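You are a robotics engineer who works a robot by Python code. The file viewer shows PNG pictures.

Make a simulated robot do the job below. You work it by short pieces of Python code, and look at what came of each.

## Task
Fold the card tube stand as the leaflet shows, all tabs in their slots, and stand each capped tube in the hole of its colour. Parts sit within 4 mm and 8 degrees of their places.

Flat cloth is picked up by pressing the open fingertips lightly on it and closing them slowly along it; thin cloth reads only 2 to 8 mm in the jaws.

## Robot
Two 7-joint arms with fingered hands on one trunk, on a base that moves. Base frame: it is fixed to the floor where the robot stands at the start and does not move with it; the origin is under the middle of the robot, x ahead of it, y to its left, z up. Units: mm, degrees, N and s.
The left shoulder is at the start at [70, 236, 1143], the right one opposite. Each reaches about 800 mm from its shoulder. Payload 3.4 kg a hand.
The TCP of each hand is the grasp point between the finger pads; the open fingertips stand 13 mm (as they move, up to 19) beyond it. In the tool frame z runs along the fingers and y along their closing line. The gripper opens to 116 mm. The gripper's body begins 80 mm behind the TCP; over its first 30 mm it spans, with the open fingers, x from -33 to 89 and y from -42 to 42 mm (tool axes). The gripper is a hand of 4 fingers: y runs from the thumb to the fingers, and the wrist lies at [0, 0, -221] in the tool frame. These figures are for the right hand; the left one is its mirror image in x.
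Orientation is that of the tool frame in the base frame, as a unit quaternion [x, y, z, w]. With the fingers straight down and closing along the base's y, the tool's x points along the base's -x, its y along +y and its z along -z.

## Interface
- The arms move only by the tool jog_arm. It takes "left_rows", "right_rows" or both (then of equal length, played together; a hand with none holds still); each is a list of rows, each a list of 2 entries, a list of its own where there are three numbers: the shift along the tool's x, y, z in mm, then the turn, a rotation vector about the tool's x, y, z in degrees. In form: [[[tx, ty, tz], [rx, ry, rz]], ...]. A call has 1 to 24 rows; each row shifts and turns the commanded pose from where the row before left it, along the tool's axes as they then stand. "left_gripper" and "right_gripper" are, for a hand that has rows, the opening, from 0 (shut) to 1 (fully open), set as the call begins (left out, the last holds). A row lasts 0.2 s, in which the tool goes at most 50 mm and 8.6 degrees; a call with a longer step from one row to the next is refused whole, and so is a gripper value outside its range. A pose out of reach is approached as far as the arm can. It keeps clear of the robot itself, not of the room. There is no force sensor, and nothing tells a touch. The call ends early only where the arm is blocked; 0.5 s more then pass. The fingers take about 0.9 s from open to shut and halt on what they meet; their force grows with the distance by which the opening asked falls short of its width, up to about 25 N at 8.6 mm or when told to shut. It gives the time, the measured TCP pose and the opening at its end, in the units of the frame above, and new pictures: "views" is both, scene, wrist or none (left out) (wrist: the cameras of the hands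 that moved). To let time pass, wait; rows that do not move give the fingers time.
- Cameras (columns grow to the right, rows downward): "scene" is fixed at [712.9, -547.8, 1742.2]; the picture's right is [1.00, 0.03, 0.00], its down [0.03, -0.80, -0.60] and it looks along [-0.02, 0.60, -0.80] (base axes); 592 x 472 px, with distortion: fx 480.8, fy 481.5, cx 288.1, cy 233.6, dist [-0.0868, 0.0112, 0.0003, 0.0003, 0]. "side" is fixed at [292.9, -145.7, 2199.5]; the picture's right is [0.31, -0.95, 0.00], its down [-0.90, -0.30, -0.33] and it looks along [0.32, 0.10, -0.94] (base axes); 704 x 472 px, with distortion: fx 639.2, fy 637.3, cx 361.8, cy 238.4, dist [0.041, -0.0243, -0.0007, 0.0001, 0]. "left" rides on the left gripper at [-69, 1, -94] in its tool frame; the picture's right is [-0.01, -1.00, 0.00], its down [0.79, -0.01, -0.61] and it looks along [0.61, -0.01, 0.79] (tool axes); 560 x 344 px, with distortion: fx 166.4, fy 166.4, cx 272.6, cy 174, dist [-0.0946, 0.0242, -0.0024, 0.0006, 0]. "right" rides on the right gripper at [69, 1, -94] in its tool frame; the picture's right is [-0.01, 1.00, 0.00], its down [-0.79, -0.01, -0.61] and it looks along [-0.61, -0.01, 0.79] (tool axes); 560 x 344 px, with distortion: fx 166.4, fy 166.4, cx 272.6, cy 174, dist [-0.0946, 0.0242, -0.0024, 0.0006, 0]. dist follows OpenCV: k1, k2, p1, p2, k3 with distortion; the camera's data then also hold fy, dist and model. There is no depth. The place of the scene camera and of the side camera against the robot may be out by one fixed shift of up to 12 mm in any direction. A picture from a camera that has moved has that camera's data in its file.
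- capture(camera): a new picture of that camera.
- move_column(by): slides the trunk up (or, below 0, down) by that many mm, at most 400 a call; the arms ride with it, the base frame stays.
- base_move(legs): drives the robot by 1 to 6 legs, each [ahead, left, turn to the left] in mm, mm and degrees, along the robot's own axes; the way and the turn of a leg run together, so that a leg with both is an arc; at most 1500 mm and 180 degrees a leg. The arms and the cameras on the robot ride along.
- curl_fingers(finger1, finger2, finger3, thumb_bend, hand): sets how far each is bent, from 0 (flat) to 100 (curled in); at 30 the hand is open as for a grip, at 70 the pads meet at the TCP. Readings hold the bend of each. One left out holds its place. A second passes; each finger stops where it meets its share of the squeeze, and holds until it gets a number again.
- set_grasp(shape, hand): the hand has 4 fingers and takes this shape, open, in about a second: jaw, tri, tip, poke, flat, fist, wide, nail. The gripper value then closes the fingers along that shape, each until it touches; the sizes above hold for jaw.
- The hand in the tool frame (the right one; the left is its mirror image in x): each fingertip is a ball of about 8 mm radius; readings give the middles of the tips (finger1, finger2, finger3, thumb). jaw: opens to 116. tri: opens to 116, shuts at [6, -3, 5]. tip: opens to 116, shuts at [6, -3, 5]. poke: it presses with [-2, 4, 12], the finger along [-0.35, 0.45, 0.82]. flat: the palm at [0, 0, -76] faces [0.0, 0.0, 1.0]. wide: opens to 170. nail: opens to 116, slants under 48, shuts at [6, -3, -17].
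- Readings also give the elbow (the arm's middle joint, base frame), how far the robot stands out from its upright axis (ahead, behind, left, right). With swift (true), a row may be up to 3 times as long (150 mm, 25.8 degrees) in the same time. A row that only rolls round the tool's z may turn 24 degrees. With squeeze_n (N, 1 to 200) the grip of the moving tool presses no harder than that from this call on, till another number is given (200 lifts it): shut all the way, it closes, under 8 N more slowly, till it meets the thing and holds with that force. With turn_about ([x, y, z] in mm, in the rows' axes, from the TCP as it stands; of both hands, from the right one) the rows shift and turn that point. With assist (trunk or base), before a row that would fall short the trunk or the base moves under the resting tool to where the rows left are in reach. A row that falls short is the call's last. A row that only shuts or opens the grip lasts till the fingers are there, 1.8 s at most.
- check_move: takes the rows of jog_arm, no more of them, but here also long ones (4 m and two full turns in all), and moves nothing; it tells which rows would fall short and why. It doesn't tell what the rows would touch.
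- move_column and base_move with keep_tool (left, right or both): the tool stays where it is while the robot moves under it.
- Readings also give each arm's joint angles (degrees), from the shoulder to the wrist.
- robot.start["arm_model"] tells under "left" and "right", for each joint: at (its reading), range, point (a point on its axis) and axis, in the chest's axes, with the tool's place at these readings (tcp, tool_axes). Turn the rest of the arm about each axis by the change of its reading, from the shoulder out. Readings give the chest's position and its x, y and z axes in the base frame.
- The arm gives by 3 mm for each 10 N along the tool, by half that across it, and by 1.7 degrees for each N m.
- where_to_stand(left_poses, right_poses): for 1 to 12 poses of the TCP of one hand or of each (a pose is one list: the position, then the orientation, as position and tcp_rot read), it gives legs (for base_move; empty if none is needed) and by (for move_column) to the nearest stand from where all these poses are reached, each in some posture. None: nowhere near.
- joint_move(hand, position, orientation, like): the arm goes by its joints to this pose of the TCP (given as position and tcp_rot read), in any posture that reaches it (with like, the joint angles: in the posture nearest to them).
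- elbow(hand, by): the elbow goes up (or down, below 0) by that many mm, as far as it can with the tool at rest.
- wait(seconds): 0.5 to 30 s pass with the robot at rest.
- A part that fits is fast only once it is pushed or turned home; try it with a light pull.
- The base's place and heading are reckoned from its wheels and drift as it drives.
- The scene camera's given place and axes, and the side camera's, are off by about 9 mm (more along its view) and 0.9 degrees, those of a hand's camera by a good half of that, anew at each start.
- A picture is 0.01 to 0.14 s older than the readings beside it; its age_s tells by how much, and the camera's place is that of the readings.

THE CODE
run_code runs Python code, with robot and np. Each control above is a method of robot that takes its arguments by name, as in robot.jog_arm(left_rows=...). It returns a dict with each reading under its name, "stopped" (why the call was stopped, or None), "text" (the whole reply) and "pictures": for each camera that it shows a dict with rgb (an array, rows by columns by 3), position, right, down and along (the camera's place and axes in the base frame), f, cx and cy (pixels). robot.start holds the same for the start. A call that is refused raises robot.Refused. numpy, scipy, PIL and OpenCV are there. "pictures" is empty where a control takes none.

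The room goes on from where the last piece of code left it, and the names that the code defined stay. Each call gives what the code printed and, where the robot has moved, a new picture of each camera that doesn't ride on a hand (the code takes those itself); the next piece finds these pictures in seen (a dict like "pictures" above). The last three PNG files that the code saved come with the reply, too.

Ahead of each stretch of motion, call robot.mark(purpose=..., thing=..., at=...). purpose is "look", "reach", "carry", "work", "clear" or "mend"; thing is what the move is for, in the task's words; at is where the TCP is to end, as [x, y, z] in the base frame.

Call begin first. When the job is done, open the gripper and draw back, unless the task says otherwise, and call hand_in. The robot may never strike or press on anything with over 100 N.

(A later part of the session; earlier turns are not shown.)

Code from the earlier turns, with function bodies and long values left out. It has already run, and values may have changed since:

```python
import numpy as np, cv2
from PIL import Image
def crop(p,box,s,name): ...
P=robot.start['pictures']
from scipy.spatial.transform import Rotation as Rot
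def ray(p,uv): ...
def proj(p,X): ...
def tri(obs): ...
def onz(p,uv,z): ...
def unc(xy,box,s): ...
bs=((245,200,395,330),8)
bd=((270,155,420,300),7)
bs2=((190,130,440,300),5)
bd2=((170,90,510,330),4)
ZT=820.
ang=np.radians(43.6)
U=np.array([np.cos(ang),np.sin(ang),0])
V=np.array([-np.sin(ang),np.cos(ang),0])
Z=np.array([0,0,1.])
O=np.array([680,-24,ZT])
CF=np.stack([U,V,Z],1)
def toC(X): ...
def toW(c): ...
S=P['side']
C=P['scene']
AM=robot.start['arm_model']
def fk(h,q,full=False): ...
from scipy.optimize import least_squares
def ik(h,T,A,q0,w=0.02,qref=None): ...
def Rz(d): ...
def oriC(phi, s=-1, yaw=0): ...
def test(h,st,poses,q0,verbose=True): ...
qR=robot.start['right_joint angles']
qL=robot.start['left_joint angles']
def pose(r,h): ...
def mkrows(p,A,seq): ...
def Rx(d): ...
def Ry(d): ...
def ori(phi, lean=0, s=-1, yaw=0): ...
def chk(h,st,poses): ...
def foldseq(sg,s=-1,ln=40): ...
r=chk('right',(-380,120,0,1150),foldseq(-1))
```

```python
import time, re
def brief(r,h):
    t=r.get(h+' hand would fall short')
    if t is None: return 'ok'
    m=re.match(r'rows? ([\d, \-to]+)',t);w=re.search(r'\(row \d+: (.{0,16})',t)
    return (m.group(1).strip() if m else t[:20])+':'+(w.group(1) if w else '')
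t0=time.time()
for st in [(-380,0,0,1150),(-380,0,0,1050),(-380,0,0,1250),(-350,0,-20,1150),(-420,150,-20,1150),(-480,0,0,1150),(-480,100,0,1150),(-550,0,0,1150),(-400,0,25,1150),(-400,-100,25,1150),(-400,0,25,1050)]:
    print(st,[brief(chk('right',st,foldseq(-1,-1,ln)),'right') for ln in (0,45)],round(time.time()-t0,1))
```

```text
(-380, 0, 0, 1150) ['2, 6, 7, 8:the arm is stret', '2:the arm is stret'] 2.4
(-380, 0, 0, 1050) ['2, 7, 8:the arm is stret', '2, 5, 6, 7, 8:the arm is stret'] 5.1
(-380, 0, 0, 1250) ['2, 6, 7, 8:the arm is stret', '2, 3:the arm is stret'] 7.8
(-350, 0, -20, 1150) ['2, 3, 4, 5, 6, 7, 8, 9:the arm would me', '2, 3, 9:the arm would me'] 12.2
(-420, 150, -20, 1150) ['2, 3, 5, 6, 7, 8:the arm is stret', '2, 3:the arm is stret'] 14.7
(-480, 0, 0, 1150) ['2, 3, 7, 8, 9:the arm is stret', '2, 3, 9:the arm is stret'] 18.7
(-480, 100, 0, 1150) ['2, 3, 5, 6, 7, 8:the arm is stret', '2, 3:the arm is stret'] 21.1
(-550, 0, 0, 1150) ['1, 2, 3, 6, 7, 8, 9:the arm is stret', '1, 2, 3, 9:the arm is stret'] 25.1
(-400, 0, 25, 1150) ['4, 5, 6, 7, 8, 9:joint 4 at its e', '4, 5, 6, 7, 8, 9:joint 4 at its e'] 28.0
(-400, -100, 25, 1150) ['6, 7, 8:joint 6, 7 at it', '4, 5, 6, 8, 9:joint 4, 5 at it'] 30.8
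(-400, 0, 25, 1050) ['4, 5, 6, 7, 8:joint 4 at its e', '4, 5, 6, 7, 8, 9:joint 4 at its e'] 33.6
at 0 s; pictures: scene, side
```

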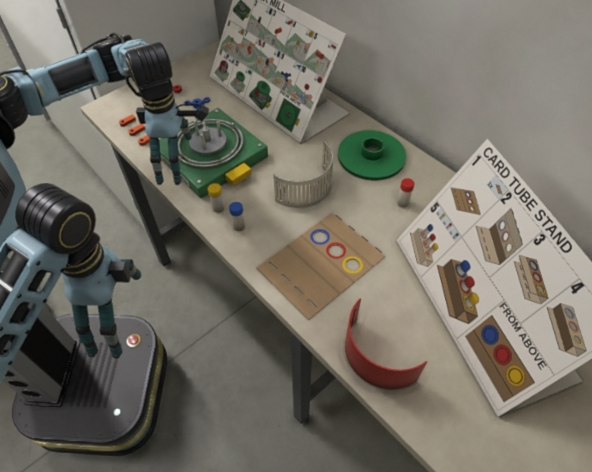

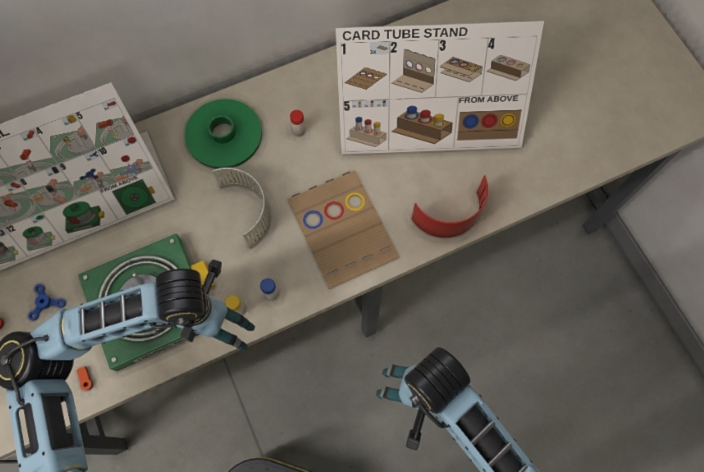

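```python
def foldseq2(ln):
    return [((150,-43,150),ori(90,0)),((222,-43,0),ori(80,0)),((190,-30,80),ori(85,-10)),((92,0,125),ori(90,-ln)),((35,0,100),ori(135,-ln)),((25,0,90),ori(165,-ln)),((25,0,85),ori(185,-ln)),((25,0,82),ori(200,-ln)),((0,-20,120),ori(150,-ln)),((60,0,60),ori(70,-20)),((60,0,15),ori(90,0))]
def holdseq(yaw,s=-1):
    A=ori(140,0,s,yaw);tip=np.array([35,58,11.]);tcp=tip-A@np.array([0,66*s,5.])
    return [(tcp+[-30,30,120],A),(tcp,A)]
for st in [(-350,0,0,1120),(-340,20,0,1120),(-340,0,5,1120),(-350,-40,10,1120),(-330,0,0,1150),(-360,-30,10,1150),(-330,40,0,1120)]:
    print(st,[brief(chk('right',st,foldseq2(ln)),'right') for ln in (35,45)],[brief(chk('left',st,holdseq(y)),'left') for y in (-20,-35)])
crop(P['right'],(200,20,560,260),3,'a.png')
```

```text
(-350, 0, 0, 1120) ['5, 6, 7, 8, 9, 10:joint 4 at its e', '6, 7, 9, 10, 11:joint 4 at its e'] ['1, 2:joint 4 at its e', '1, 2:joint 4 at its e']
(-340, 20, 0, 1120) ['5, 6, 7, 8, 9, 10:joint 4 at its e', '5, 6, 7, 8, 9, 10:joint 4 at its e'] ['1, 2:joint 4 at its e', '1, 2:joint 4 at its e']
(-340, 0, 5, 1120) ['5, 6, 7, 8, 9, 10:joint 4 at its e', '5, 6, 7, 8, 9, 10:joint 4 at its e'] ['1, 2:joint 4 at its e', '1, 2:joint 4 at its e']
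(-350, -40, 10, 1120) ['5, 6, 7, 8, 9, 10:joint 4 at its e', '5, 6, 7, 8, 9, 10:joint 4 at its e'] ['1, 2:joint 4 at its e', '1, 2:joint 4 at its e']
(-330, 0, 0, 1150) ['5, 6, 7, 8, 9, 10:joint 4 at its e', '5, 6, 9, 10, 11:joint 4 at its e'] ['1, 2:joint 4 at its e', '1, 2:joint 4 at its e']
(-360, -30, 10, 1150) ['5, 6, 7, 8, 9, 10:joint 4 at its e', '5, 6, 9, 10, 11:joint 4 at its e'] ['1, 2:joint 4 at its e', '1, 2:joint 4 at its e']
(-330, 40, 0, 1120) ['5, 6, 7, 8, 9, 10:joint 4 at its e', '5, 6, 7, 8, 9, 10:joint 4 at its e'] ['1, 2:joint 4 at its e', '1, 2:joint 4 at its e']
at 0 s; pictures: scene, side, a.png
```

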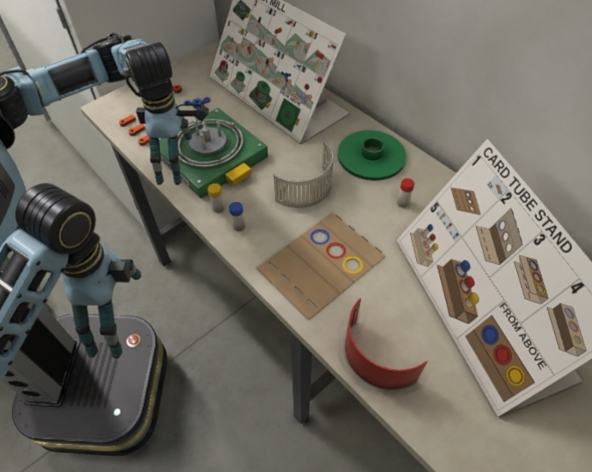

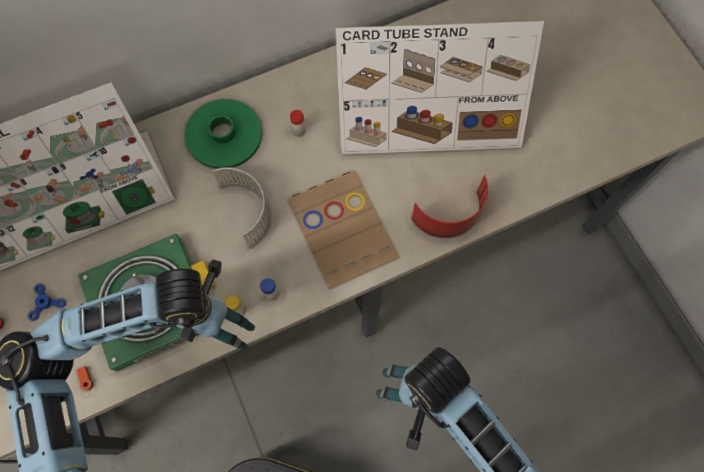

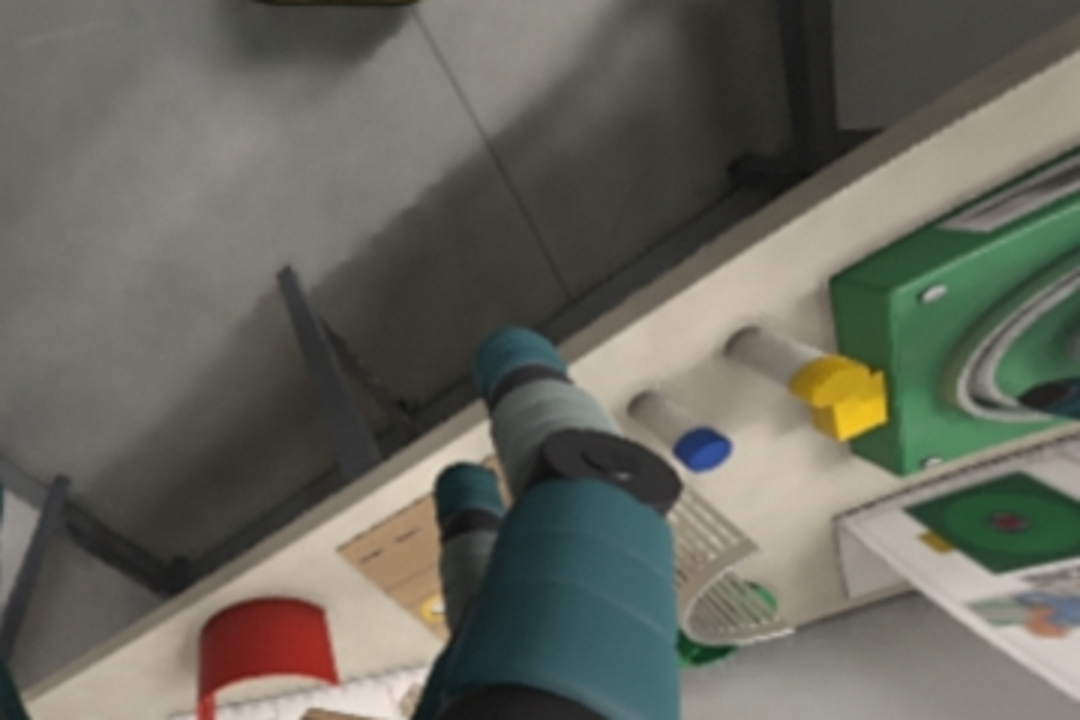

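```python
t0=time.time()
for st in [(-350,60,10,1250),(-350,20,10,1250),(-340,40,5,1250),(-320,20,0,1250),(-330,0,5,1280),(-350,-20,15,1280),(-310,0,0,1300),(-370,0,15,1230)]:
    print(st,[brief(chk('right',st,foldseq2(ln)),'right') for ln in (35,45)],[brief(chk('left',st,holdseq(y)),'left') for y in (-20,-35)],round(time.time()-t0))
```

```text
(-350, 60, 10, 1250) ['5, 10:joint 5 at its e', 'ok'] ['1, 2:joint 4 at its e', '1, 2:joint 5 at its e'] 3
(-350, 20, 10, 1250) ['5, 10, 11:joint 5 at its e', 'ok'] ['1, 2:joint 4 at its e', '1:joint 4, 5 at it'] 6
(-340, 40, 5, 1250) ['ok', 'ok'] ['1, 2:joint 4 at its e', '1, 2:joint 4 at its e'] 9
(-320, 20, 0, 1250) ['10, 11:the arm would me', 'ok'] ['1, 2:joint 4 at its e', '1, 2:joint 4 at its e'] 12
(-330, 0, 5, 1280) ['2, 10, 11:the arm is stret', '2:the arm is stret'] ['1, 2:joint 4 at its e', '1, 2:joint 4 at its e'] 15
(-350, -20, 15, 1280) ['5, 6, 10, 11:joint 5 at its e', 'ok'] ['1, 2:joint 4, 5 at it', 'ok'] 18
(-310, 0, 0, 1300) ['2, 10, 11:the arm is stret', '2:the arm is stret'] ['1, 2:joint 4 at its e', '1, 2:joint 4 at its e'] 21
(-370, 0, 15, 1230) ['5, 9, 10, 11:joint 5 at its e', '10:joint 4 at its e'] ['1, 2:joint 4, 5 at it', 'ok'] 25
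at 0 s; pictures: scene, side
```

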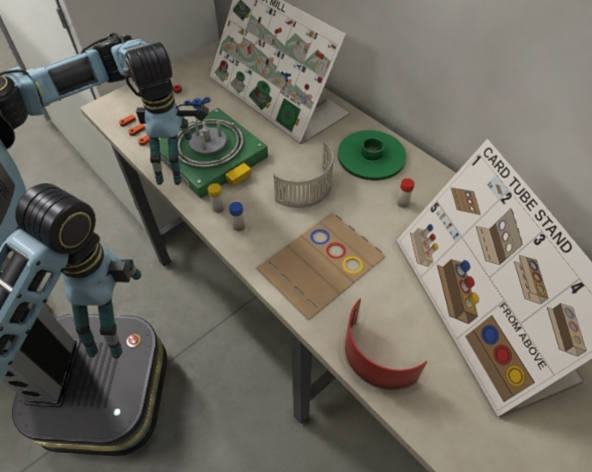

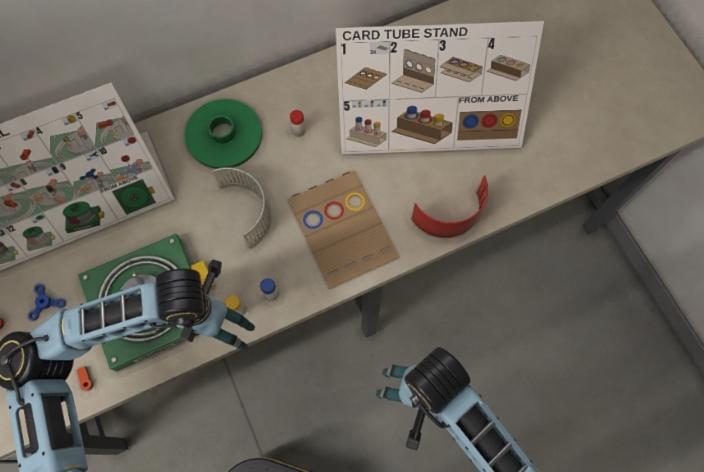

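```python
def sphere_outline(p,c,r,n=60):
    d=c-p['position'];D=np.linalg.norm(d);d/=D
    a=np.cross(d,[0.3,0.5,0.8]);a/=np.linalg.norm(a);b=np.cross(d,a);t=np.linspace(0,2*np.pi,n)
    rr=r*np.sqrt(1-(r/D)**2)
    return proj(p,c-d*r*r/D+rr*(np.outer(np.cos(t),a)+np.outer(np.sin(t),b)))
def show(p,name,box=None,s=2,lines=(),dots=(),gain=1.0):
    im=p['rgb'];box=box or (0,0,im.shape[1],im.shape[0])
    im=np.clip(im[box[1]:box[3],box[0]:box[2]]*gain,0,255).astype(np.uint8)
    im=cv2.resize(im,None,fx=s,fy=s,interpolation=cv2.INTER_CUBIC)
    f=lambda uv:np.round(((np.clip(np.atleast_2d(uv),-2000,2000)-box[:2]+.5)*s-.5)*16).astype(np.int32)
    for L in lines: cv2.polylines(im,[f(L)],False,(255,0,255),1,cv2.LINE_AA,4)
    for d in dots:
        for q in f(d): cv2.circle(im,tuple(int(x) for x in q),32,(0,255,0),-1,cv2.LINE_AA,4)
    if name: Image.fromarray(im).save(name)
    return im
for h,n in(('left','a.png'),('right','b.png')):
    t,A=pose(robot.start,h)
    show(P[h],n,(140,115,420,225),5,[sphere_outline(P[h],t+A@np.array(f),8) for f in robot.start[h+'_fingertips']],gain=1.4)
```

```text
at 0 s; pictures: a.png, b.png
```

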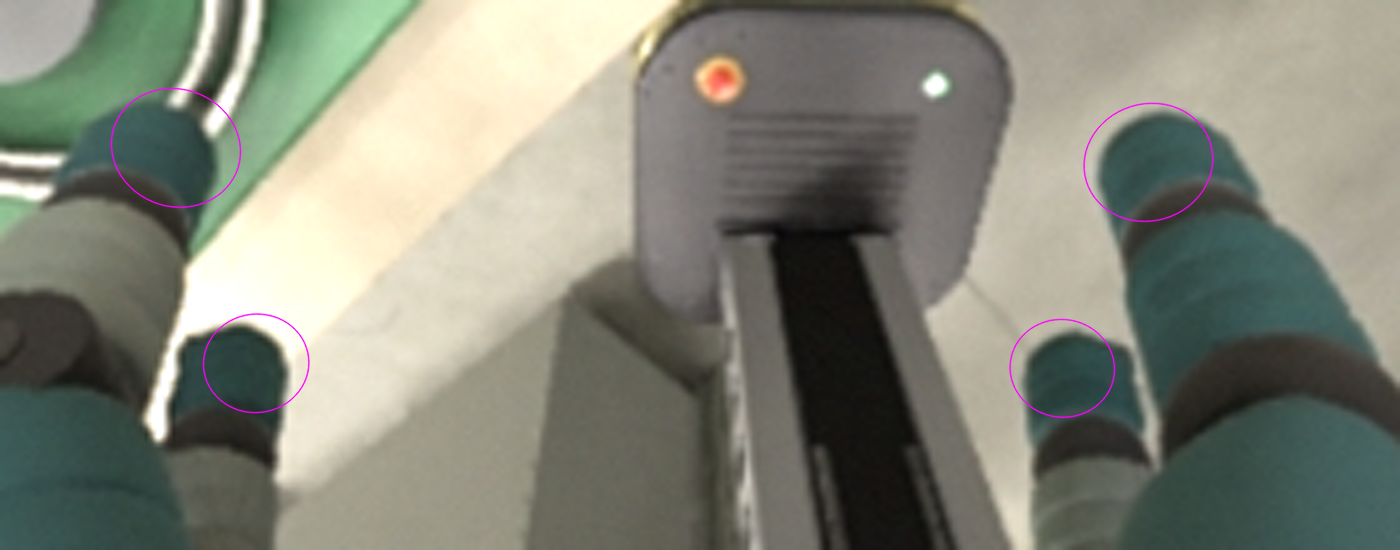

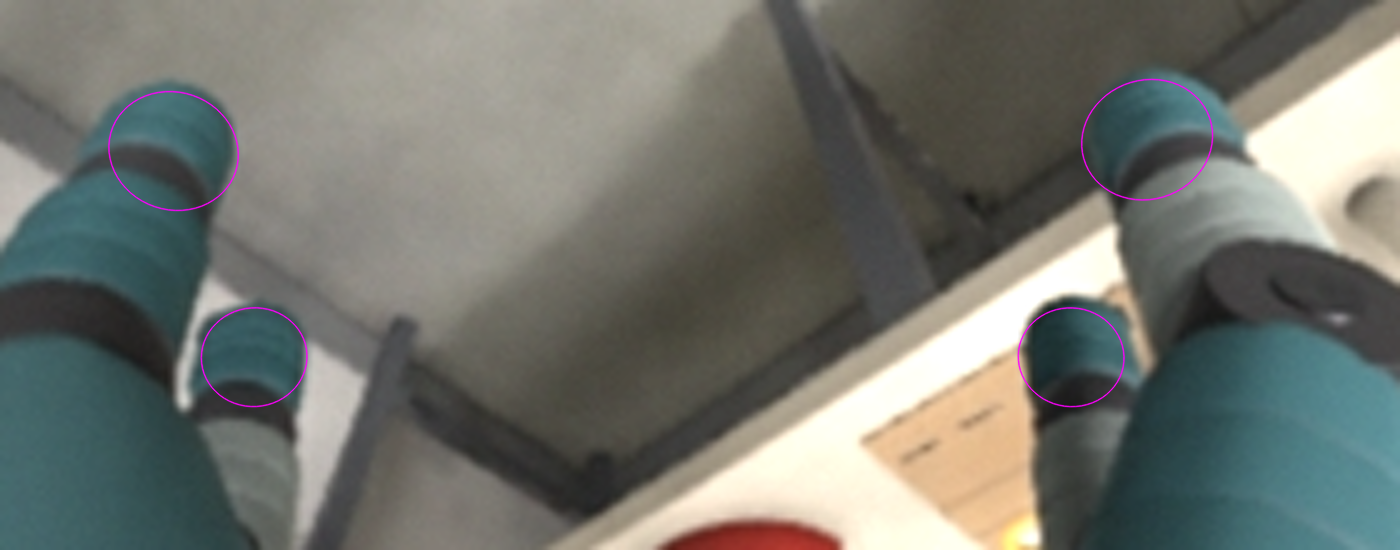

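```python
print([onz(C,p,0) for p in [(62,190),(128,240)]], onz(P['left'],(252,172),0))
tgt=toW([-350,-20,0]);th=np.radians(58.6)
Vm=np.array([[np.sin(th),-(1-np.cos(th))],[1-np.cos(th),np.sin(th)]])/th
leg=np.linalg.solve(Vm,tgt[:2]-[-1.1,1.6]);print(tgt,leg)
robot.mark(purpose='reach',thing='card tube stand',at=toW([116,-110,410]).tolist())
r=robot.base_move(legs=[[float(leg[0]),float(leg[1]),58.6]]);print(r['stopped'],r['robot x, y, heading'])
r=robot.move_column(by=130);print(r['text'])
```

```text
[array([-457.21,  983.45,    0.  ]), array([-50.7 , 691.06,  -0.  ])] [-332.74  357.01    0.  ]
[ 440.33 -279.85  820.  ] [ 258.34 -482.22]
None [434.1, -272.7, 56.2]
time_s: 5.5
left_position: [523.7, 193.8, 1163.6]
left_tcp_rot: [-0.471, 0.882, -0.001, -0.001]
left_opening: 116.0
left_shape: jaw
left_bend: [30.0, 30.0, 30.0, 30.0]
left_fingertips: [[-19.3, 66.3, 5.3], [18.9, 65.7, 4.3], [19.1, -65.6, 4.9], [-18.7, -66.3, 4.8]]
left_joint angles: [81.1, 46.4, -59.0, 109.2, -87.9, 115.2, -28.4]
left_elbow: [247.2, 188.4, 1255.5]
right_position: [847.1, -33.6, 1223.0]
right_tcp_rot: [-0.471, 0.882, 0.0, 0.0]
right_opening: 115.9
right_shape: jaw
right_bend: [30.0, 30.0, 30.0, 30.0]
right_fingertips: [[18.9, 65.6, 4.7], [-19.9, 66.3, 4.6], [-18.6, -66.0, 4.4], [18.4, -65.9, 4.7]]
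right_joint angles: [97.9, 50.1, -68.2, 105.9, -76.5, 115.0, 149.8]
right_elbow: [937.6, -290.0, 1314.1]
trunk travel left (down, up): [-780.0, 160.0]
robot x, y, heading: [434.1, -272.7, 56.2]
stands out: [530.0, 263.0, 491.0, 501.0]
chest position: [439.7, -269.1, 1273.2]
chest axes: [[0.5563, 0.831, -0.0024], [-0.831, 0.5563, 0.0001], [0.0014, 0.0019, 1.0]]
at 5 s; pictures: scene, side
```

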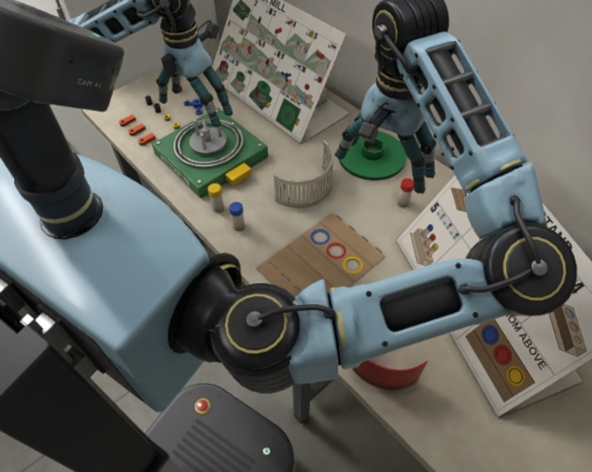

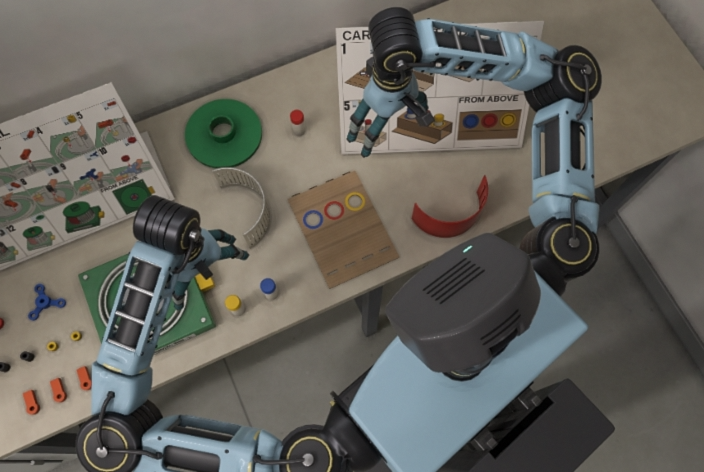

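```python
cur=r
VIEWS=[]
def cap(h):
    x=robot.capture(camera=h);p=x['pictures'][h]
    if h in('left','right'):
        p['tcp']=pose(cur,h);p['tips']=np.array(cur[h+'_fingertips'])
    p['cam']=h;VIEWS.append(p);p['id']=len(VIEWS)-1;return p
pl=cap('left');pr=cap('right');ps_=cap('side');pc=cap('scene')
show(pl,'a.png',s=2);show(pr,'b.png',s=2)
print(toC(cur['left_position']),toC(cur['right_position']))
```

```text
[ 37.01 265.51 343.6 ] [ 114.39 -122.19  403.  ]
at 5 s; pictures: a.png, b.png
```

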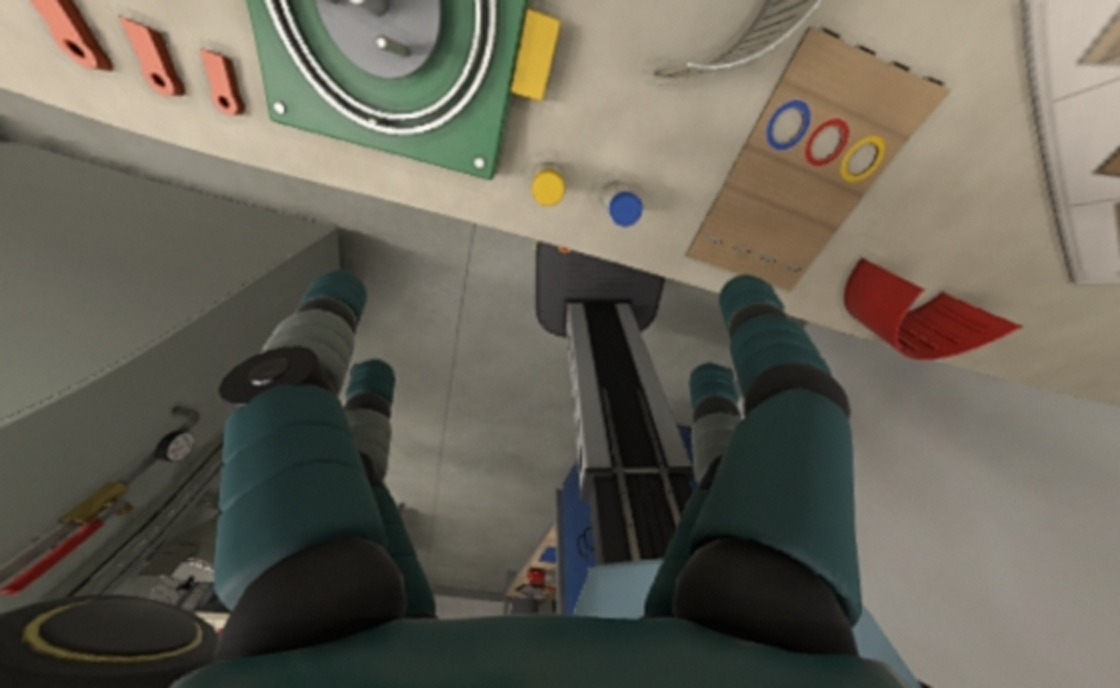

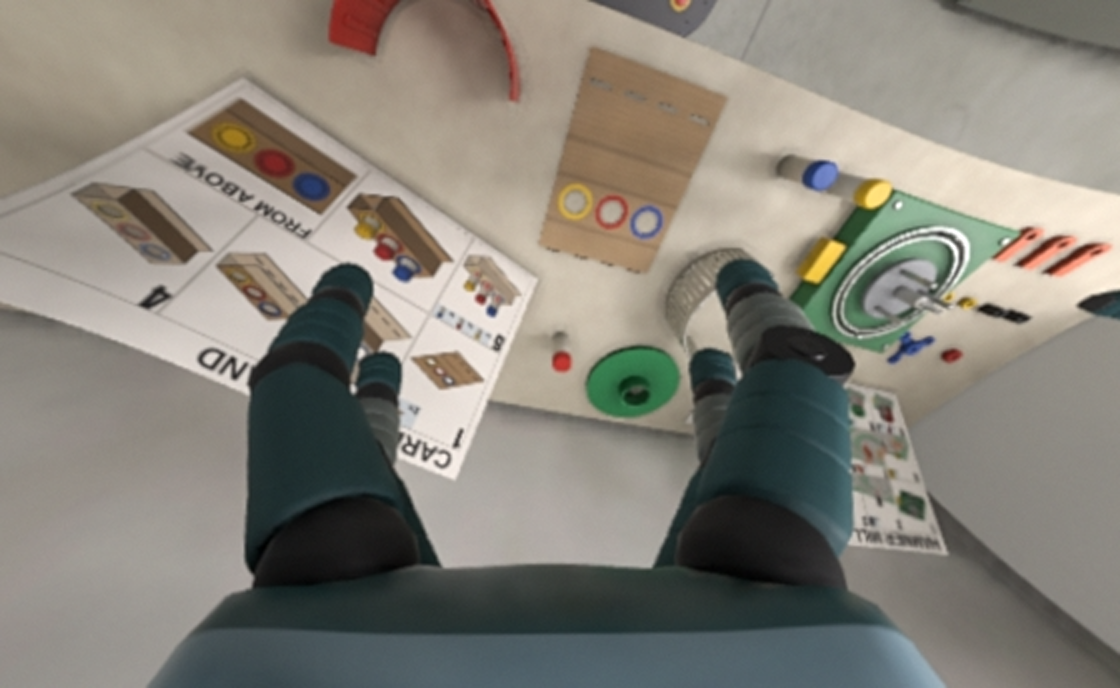

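```python
from scipy.spatial.transform import Slerp
CMD={h:pose(cur,h) for h in('left','right')}
def W(c,A): return toW(c),CF@A
def interp(start,wps,n=None,vmax=42,wmax=7.6,ease=True):
    ps=[start[0]]+[w[0] for w in wps];Rs=[start[1]]+[w[1] for w in wps]
    seg=[max(np.linalg.norm(ps[i+1]-ps[i])/vmax,np.degrees(Rot.from_matrix(Rs[i].T@Rs[i+1]).magnitude())/wmax,1e-6) for i in range(len(wps))]
    s=np.r_[0,np.cumsum(seg)];need=int(np.ceil(s[-1]+(1 if ease and s[-1]>2 else 0)))
    n=max(n or 0,need,1)
    w=np.ones(n)
    if ease and n>3: w[0]=w[-1]=0.5
    ts=np.clip(np.cumsum(w)/w.sum()*s[-1],0,s[-1]);sl=Slerp(s,Rot.from_matrix(Rs));ps=np.array(ps)
    return [(np.array([np.interp(t,s,ps[:,k]) for k in range(3)]),sl(t).as_matrix()) for t in ts]
def plan(left=None,right=None,n=None,**kw):
    d={h:w for h,w in(('left',left),('right',right)) if w is not None}
    N=max(len(interp(CMD[h],w,n,**kw)) for h,w in d.items())
    return {h:interp(CMD[h],w,N,**kw) for h,w in d.items()}
def check(pl):
    out={}
    for h,seq in pl.items():
        k=max(1,int(np.ceil(len(seq)/24)));sq=seq[::-1][::k][::-1]
        out[h+'_rows']=mkrows(*CMD[h],sq)
    r=robot.check_move(**out);print(len(seq),'rows;',r['text'][:700]);return r
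def state(h):
    t,A=pose(cur,h);c,B=CMD[h]
    print(h,'tcpC',toC(t),'meas-cmd(C)',(t-c)@CF,'rot(tool)',np.degrees(Rot.from_matrix(B.T@A).as_rotvec()),'open',cur[h+'_opening'],'q',np.round(cur[h+'_joint angles']))
    print('   tipsC',[toC(t+A@np.array(f)).round(1).tolist() for f in cur[h+'_fingertips']],'bend',cur[h+'_bend'])
def go(pl,**kw):
    global cur
    N=len(next(iter(pl.values())))
    for i in range(0,N,24):
        a={h+'_rows':mkrows(*CMD[h],s[i:i+24]) for h,s in pl.items()}
        cur=robot.jog_arm(**a,**kw)
        if cur['stopped']:
            print('STOPPED',cur['stopped']);print(cur['text'])
            for h in pl: CMD[h]=pose(cur,h)
            return False
        for h,s in pl.items(): CMD[h]=s[i:i+24][-1]
    for h in pl: state(h)
    return True
AL=ori(135,0,-1,-35)
def holdtcp(u,v,z): return np.array([u,v,z])-AL@np.array([0,-66,5.])
preL=holdtcp(27,58,11)-AL[:,2]*100+[0,0,20]
print(preL)
pl1=plan(left=[W(preL,AL)],right=[W((205,-43,110),ori(82))])
check(pl1)
check(plan(left=[W(preL,AL),W(holdtcp(27,58,5),AL)],right=[W((205,-43,110),ori(82)),W((225,-43,-5),ori(80))]));
```

```text
[-72.05 127.35  58.58]
12 rows; every row is in reach
left fingertips at the last pose, as now bent (base frame): [[493.0, 32.0, 829.0], [499.0, -6.0, 829.0], [591.0, 8.0, 922.0], [586.0, 46.0, 922.0]]
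right fingertips at the last pose, as now bent (base frame): [[824.0, 26.0, 935.0], [798.0, 54.0, 935.0], [893.0, 144.0, 917.0], [919.0, 116.0, 917.0]]
15 rows; every row is in reach
left fingertips at the last pose, as now bent (base frame): [[563.0, 42.0, 732.0], [569.0, 5.0, 732.0], [661.0, 19.0, 826.0], [656.0, 56.0, 826.0]]
right fingertips at the last pose, as now bent (base frame): [[839.0, 40.0, 822.0], [812.0, 68.0, 822.0], [907.0, 157.0, 799.0], [933.0, 130.0, 799.0]]
at 5 s; pictures: scene, side
```

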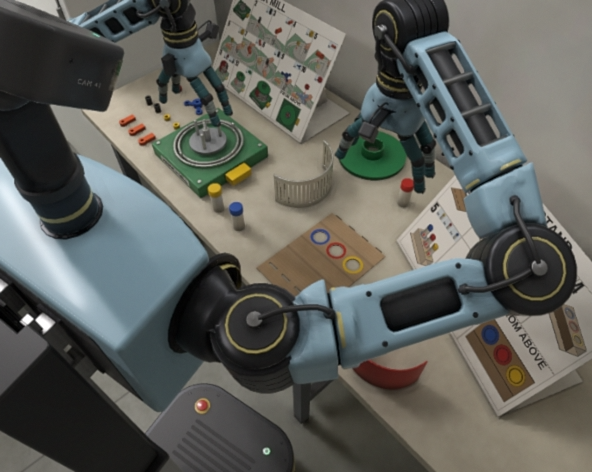

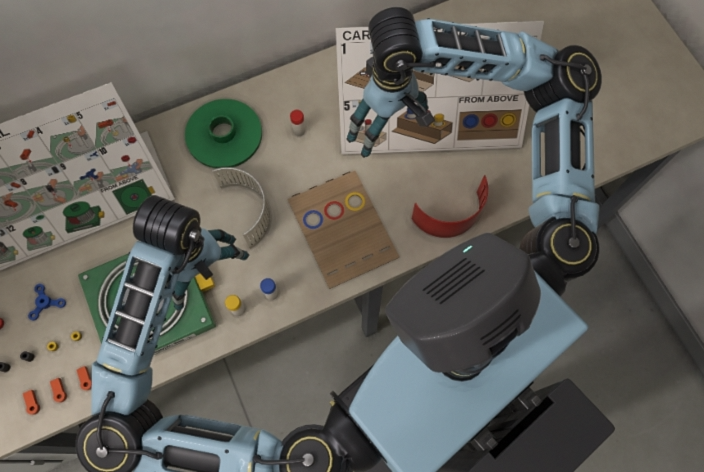

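```python
check(plan(right=[W((205,0,110),ori(82)),W((225,0,-5),ori(78))]))
robot.mark(purpose='reach',thing='card: base strip (left hand) and far edge (right hand)',at=toW([205,0,110]).tolist())
cur=robot.set_grasp(shape='nail',hand='right');print(cur['right_fingertips'],cur['right_bend'],cur['right_opening'])
go(plan(left=[W(preL,AL)],right=[W((205,0,110),ori(82))]),right_gripper=0.38)
print(cur['right_fingertips'],cur['chest position'])
pl=cap('left');pr=cap('right')
show(pl,'a.png',s=2);show(pr,'b.png',s=2);
```

```text
15 rows; right hand would fall short: row 14, 15 (row 14: the arm is stretched; short by 6.0 mm and 0.0 degrees; the last pose is in reach with the trunk moved by -50.0 mm; with assist the robot looks for a place from which the rows are in reach)
right fingertips at the last pose, as now bent (base frame): [[809.0, 71.0, 825.0], [783.0, 99.0, 825.0], [877.0, 188.0, 797.0], [903.0, 160.0, 797.0]]
[[18.9, 65.6, 4.7], [-19.9, 66.3, 4.6], [-18.6, -66.0, 4.4], [18.4, -65.9, 4.7]] [30.0, 30.0, 30.0, 30.0] 115.9
left tcpC [-71.01 130.18  58.4 ] meas-cmd(C) [ 1.03  2.83 -0.18] rot(tool) [0.03 0.2  0.35] open 116.0 q [ -32.   41.  -28.  136. -164.   42.   -3.]
   tipsC [[-94.9, 171.0, 7.8], [-117.3, 140.0, 8.8], [-41.5, 85.7, 101.3], [-19.3, 116.3, 101.9]] bend [30.0, 30.0, 30.0, 30.0]
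right tcpC [205.07  -0.86 111.3 ] meas-cmd(C) [ 0.07 -0.86  1.3 ] rot(tool) [-0.22  0.01  0.25] open 42.5 q [ 78.  18. -93.  61. -90.  83.  55.]
   tipsC [[180.7, -19.4, 129.5], [180.7, 18.4, 129.3], [234.0, 17.6, 121.8], [233.8, -20.5, 122.5]] bend [59.0, 59.0, 59.0, 48.0]
[[18.7, 26.6, -14.5], [-19.1, 26.8, -14.3], [-18.6, -27.1, -14.5], [19.5, -26.9, -15.2]] [439.9, -269.4, 1273.8]
at 10 s; pictures: scene, side, a.png, b.png
```

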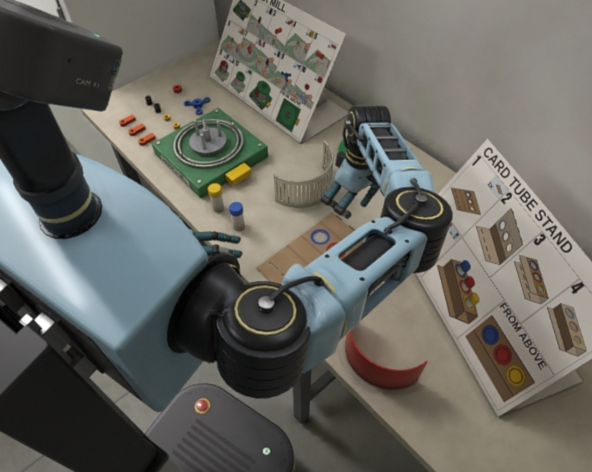

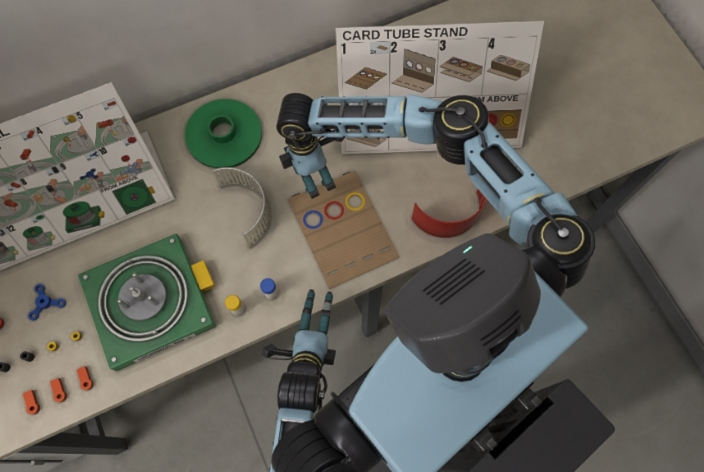

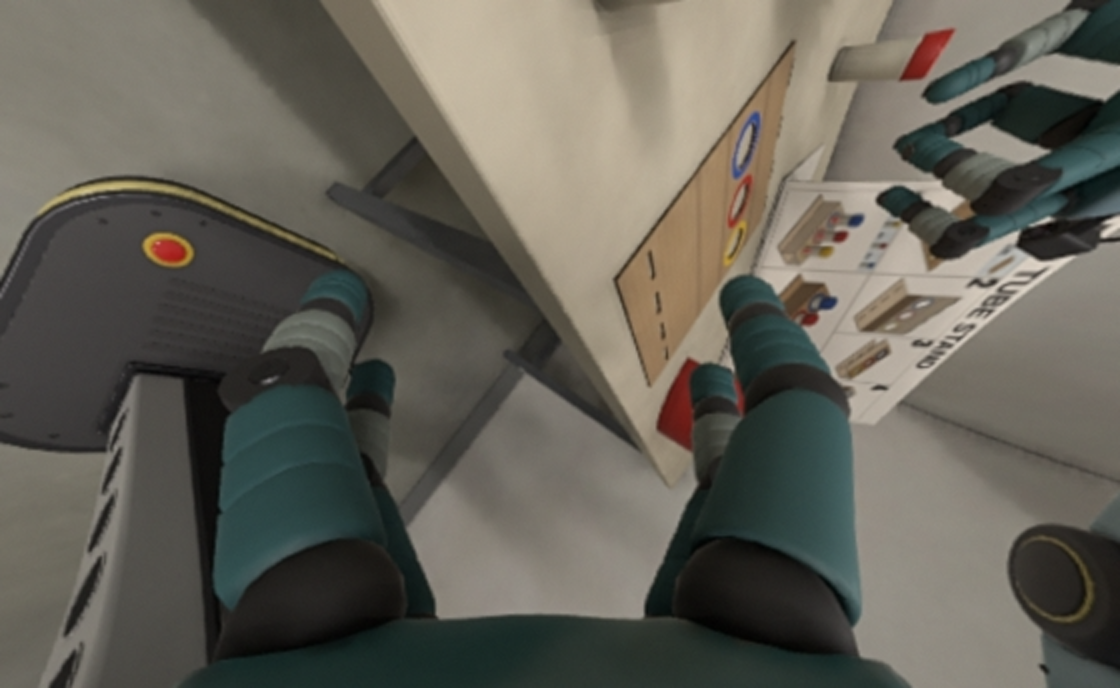

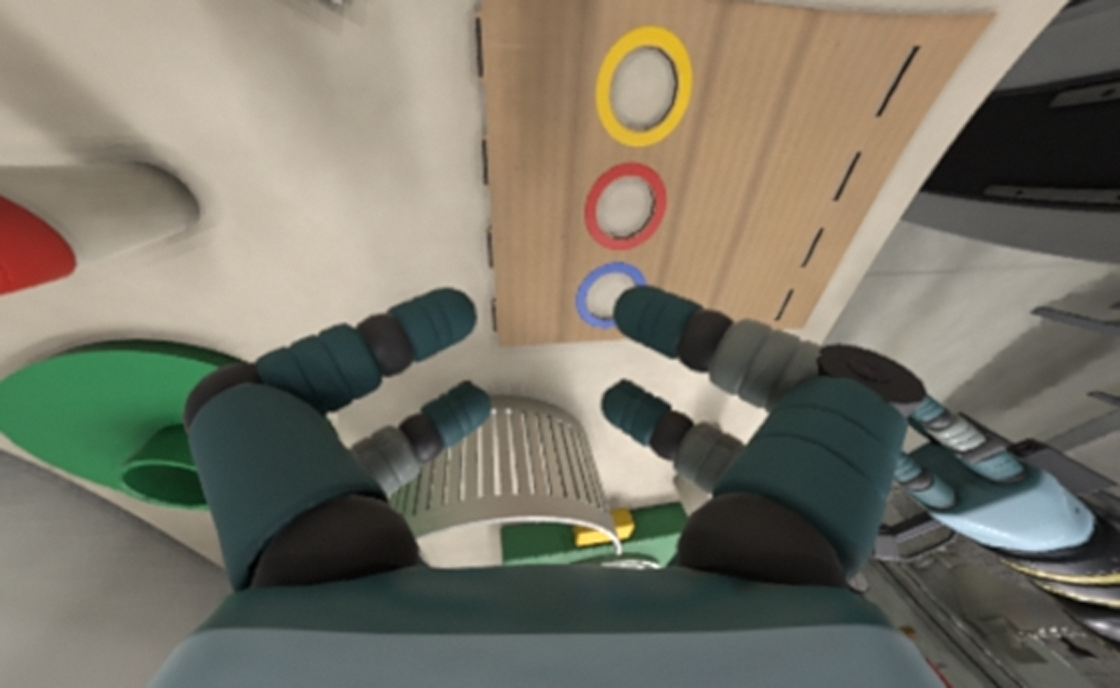

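```python
from scipy.ndimage import map_coordinates,gaussian_filter1d
CAL={c:np.zeros(6) for c in('left','right','scene','side')}
def cc(p,cal=None):
    x=(cal or CAL)[p['cam']];R=np.stack([p['right'],p['down'],p['along']],1)
    R2=R@Rot.from_rotvec(np.radians(x[3:])).as_matrix()
    q=dict(p);q['position']=p['position']+R@x[:3];q['right'],q['down'],q['along']=R2.T;return q
def vis(p,X,lim=1.75):
    X=np.atleast_2d(X)-p['position'];z=X@p['along'];rr=np.hypot(X@p['right'],X@p['down'])/np.maximum(z,1e-3)
    return (z>10)&(rr<(lim if p['f']<300 else 1.0)+.25)
# G: ox,oy,oz(top face),yaw,L,W,uh,sp,rr
G=np.array([680,-24,823,43.6,240,174,167.5,53.5,22.])
def curves(G):
    L,Wd,uh,sp,rr=G[4:9];out=[]
    t=np.linspace(0,2*np.pi,36,endpoint=False)
    for k,nm in((1,'blue'),(0,'red'),(-1,'yel')):
        n=np.stack([np.cos(t),np.sin(t),0*t],1);out.append((nm,np.array([uh,k*sp,0])+rr*n,n))
    s=np.linspace(.03,.97,30);o=np.ones(30);z=0*o
    out.append(('e',np.stack([s*L,o*Wd/2,z],1),np.stack([z,o,z],1)))
    out.append(('e',np.stack([s*L,-o*Wd/2,z],1),np.stack([z,-o,z],1)))
    out.append(('e',np.stack([z,(s-.5)*Wd,z],1),np.stack([-o,z,z],1)))
    vv=np.array([-82,-79,-48,-45,-41,-38,-5,-2,2,5,38,41,45,48,79,82.]);o=np.ones(16);z=0*o
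    out.append(('e',np.stack([o*L,vv,z],1),np.stack([o,z,z],1)))
    R=Rz(G[3]);return [(nm,X@R.T+G[:3],n@R.T) for nm,X,n in out]
def samp(im,uv): return np.stack([map_coordinates(im[...,c],[uv[...,1],uv[...,0]],order=1,mode='nearest') for c in range(3)],-1)
def feat(nm,c):
    R,Gc,B=c[...,0],c[...,1],c[...,2]
    return {'blue':B-R,'red':(R-Gc),'yel':(R+Gc)/2-B,'e':R-B}[nm]
def findedges(p,G,rng):
    q=cc(p);im=p['rgb'].astype(float);H,Wd=im.shape[:2];obs=[];i0=0
    for nm,X,n in curves(G):
        uv=proj(q,X);tn=proj(q,X+np.cross(n,Z)*.5)-uv;tn/=np.linalg.norm(tn,axis=1)[:,None]
        nn=np.stack([tn[:,1],-tn[:,0]],1);nn*=np.sign(((proj(q,X+n*.5)-uv)*nn).sum(1))[:,None]
        ok=vis(q,X)&(uv[:,0]>4)&(uv[:,0]<Wd-5)&(uv[:,1]>3)&(uv[:,1]<H-4)
        d=np.arange(-rng,rng+.01,.25)
        for i in np.where(ok)[0]:
            c=np.mean([samp(im,uv[i]+np.outer(d,nn[i])+k*tn[i]) for k in(-.7,0,.7)],0)
            f=feat(nm,c);g=-gaussian_filter1d(f,2.5,order=1,mode='nearest')*4;j=np.argmax(g)
            if 1<j<len(d)-2 and g[j]>5:
                ci,co=c[max(j-6,0)],c[min(j+6,len(d)-1)]
                if min(ci[0]-ci[1],co[0]-co[1])<-4 and nm!='blue': continue
                obs.append((i0+i,uv[i]+d[j]*nn[i],nn[i]))
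        i0+=len(X)
    return (np.array([o[0] for o in obs]),np.array([o[1] for o in obs]),np.array([o[2] for o in obs]))
def overlay(p,G,name,box=None,s=2,obs=None):
    q=cc(p);show(p,name,box,s,[proj(q,X[vis(q,X)]) for nm,X,n in curves(G) if vis(q,X).sum()>1],[] if obs is None else [obs[1]])
for i,n in((4,'a.png'),(5,'b.png'),(1,'c.png')): overlay(VIEWS[i],G,n,(220,0,520,220),4)
```

```text
at 10 s; pictures: a.png, b.png, c.png
```

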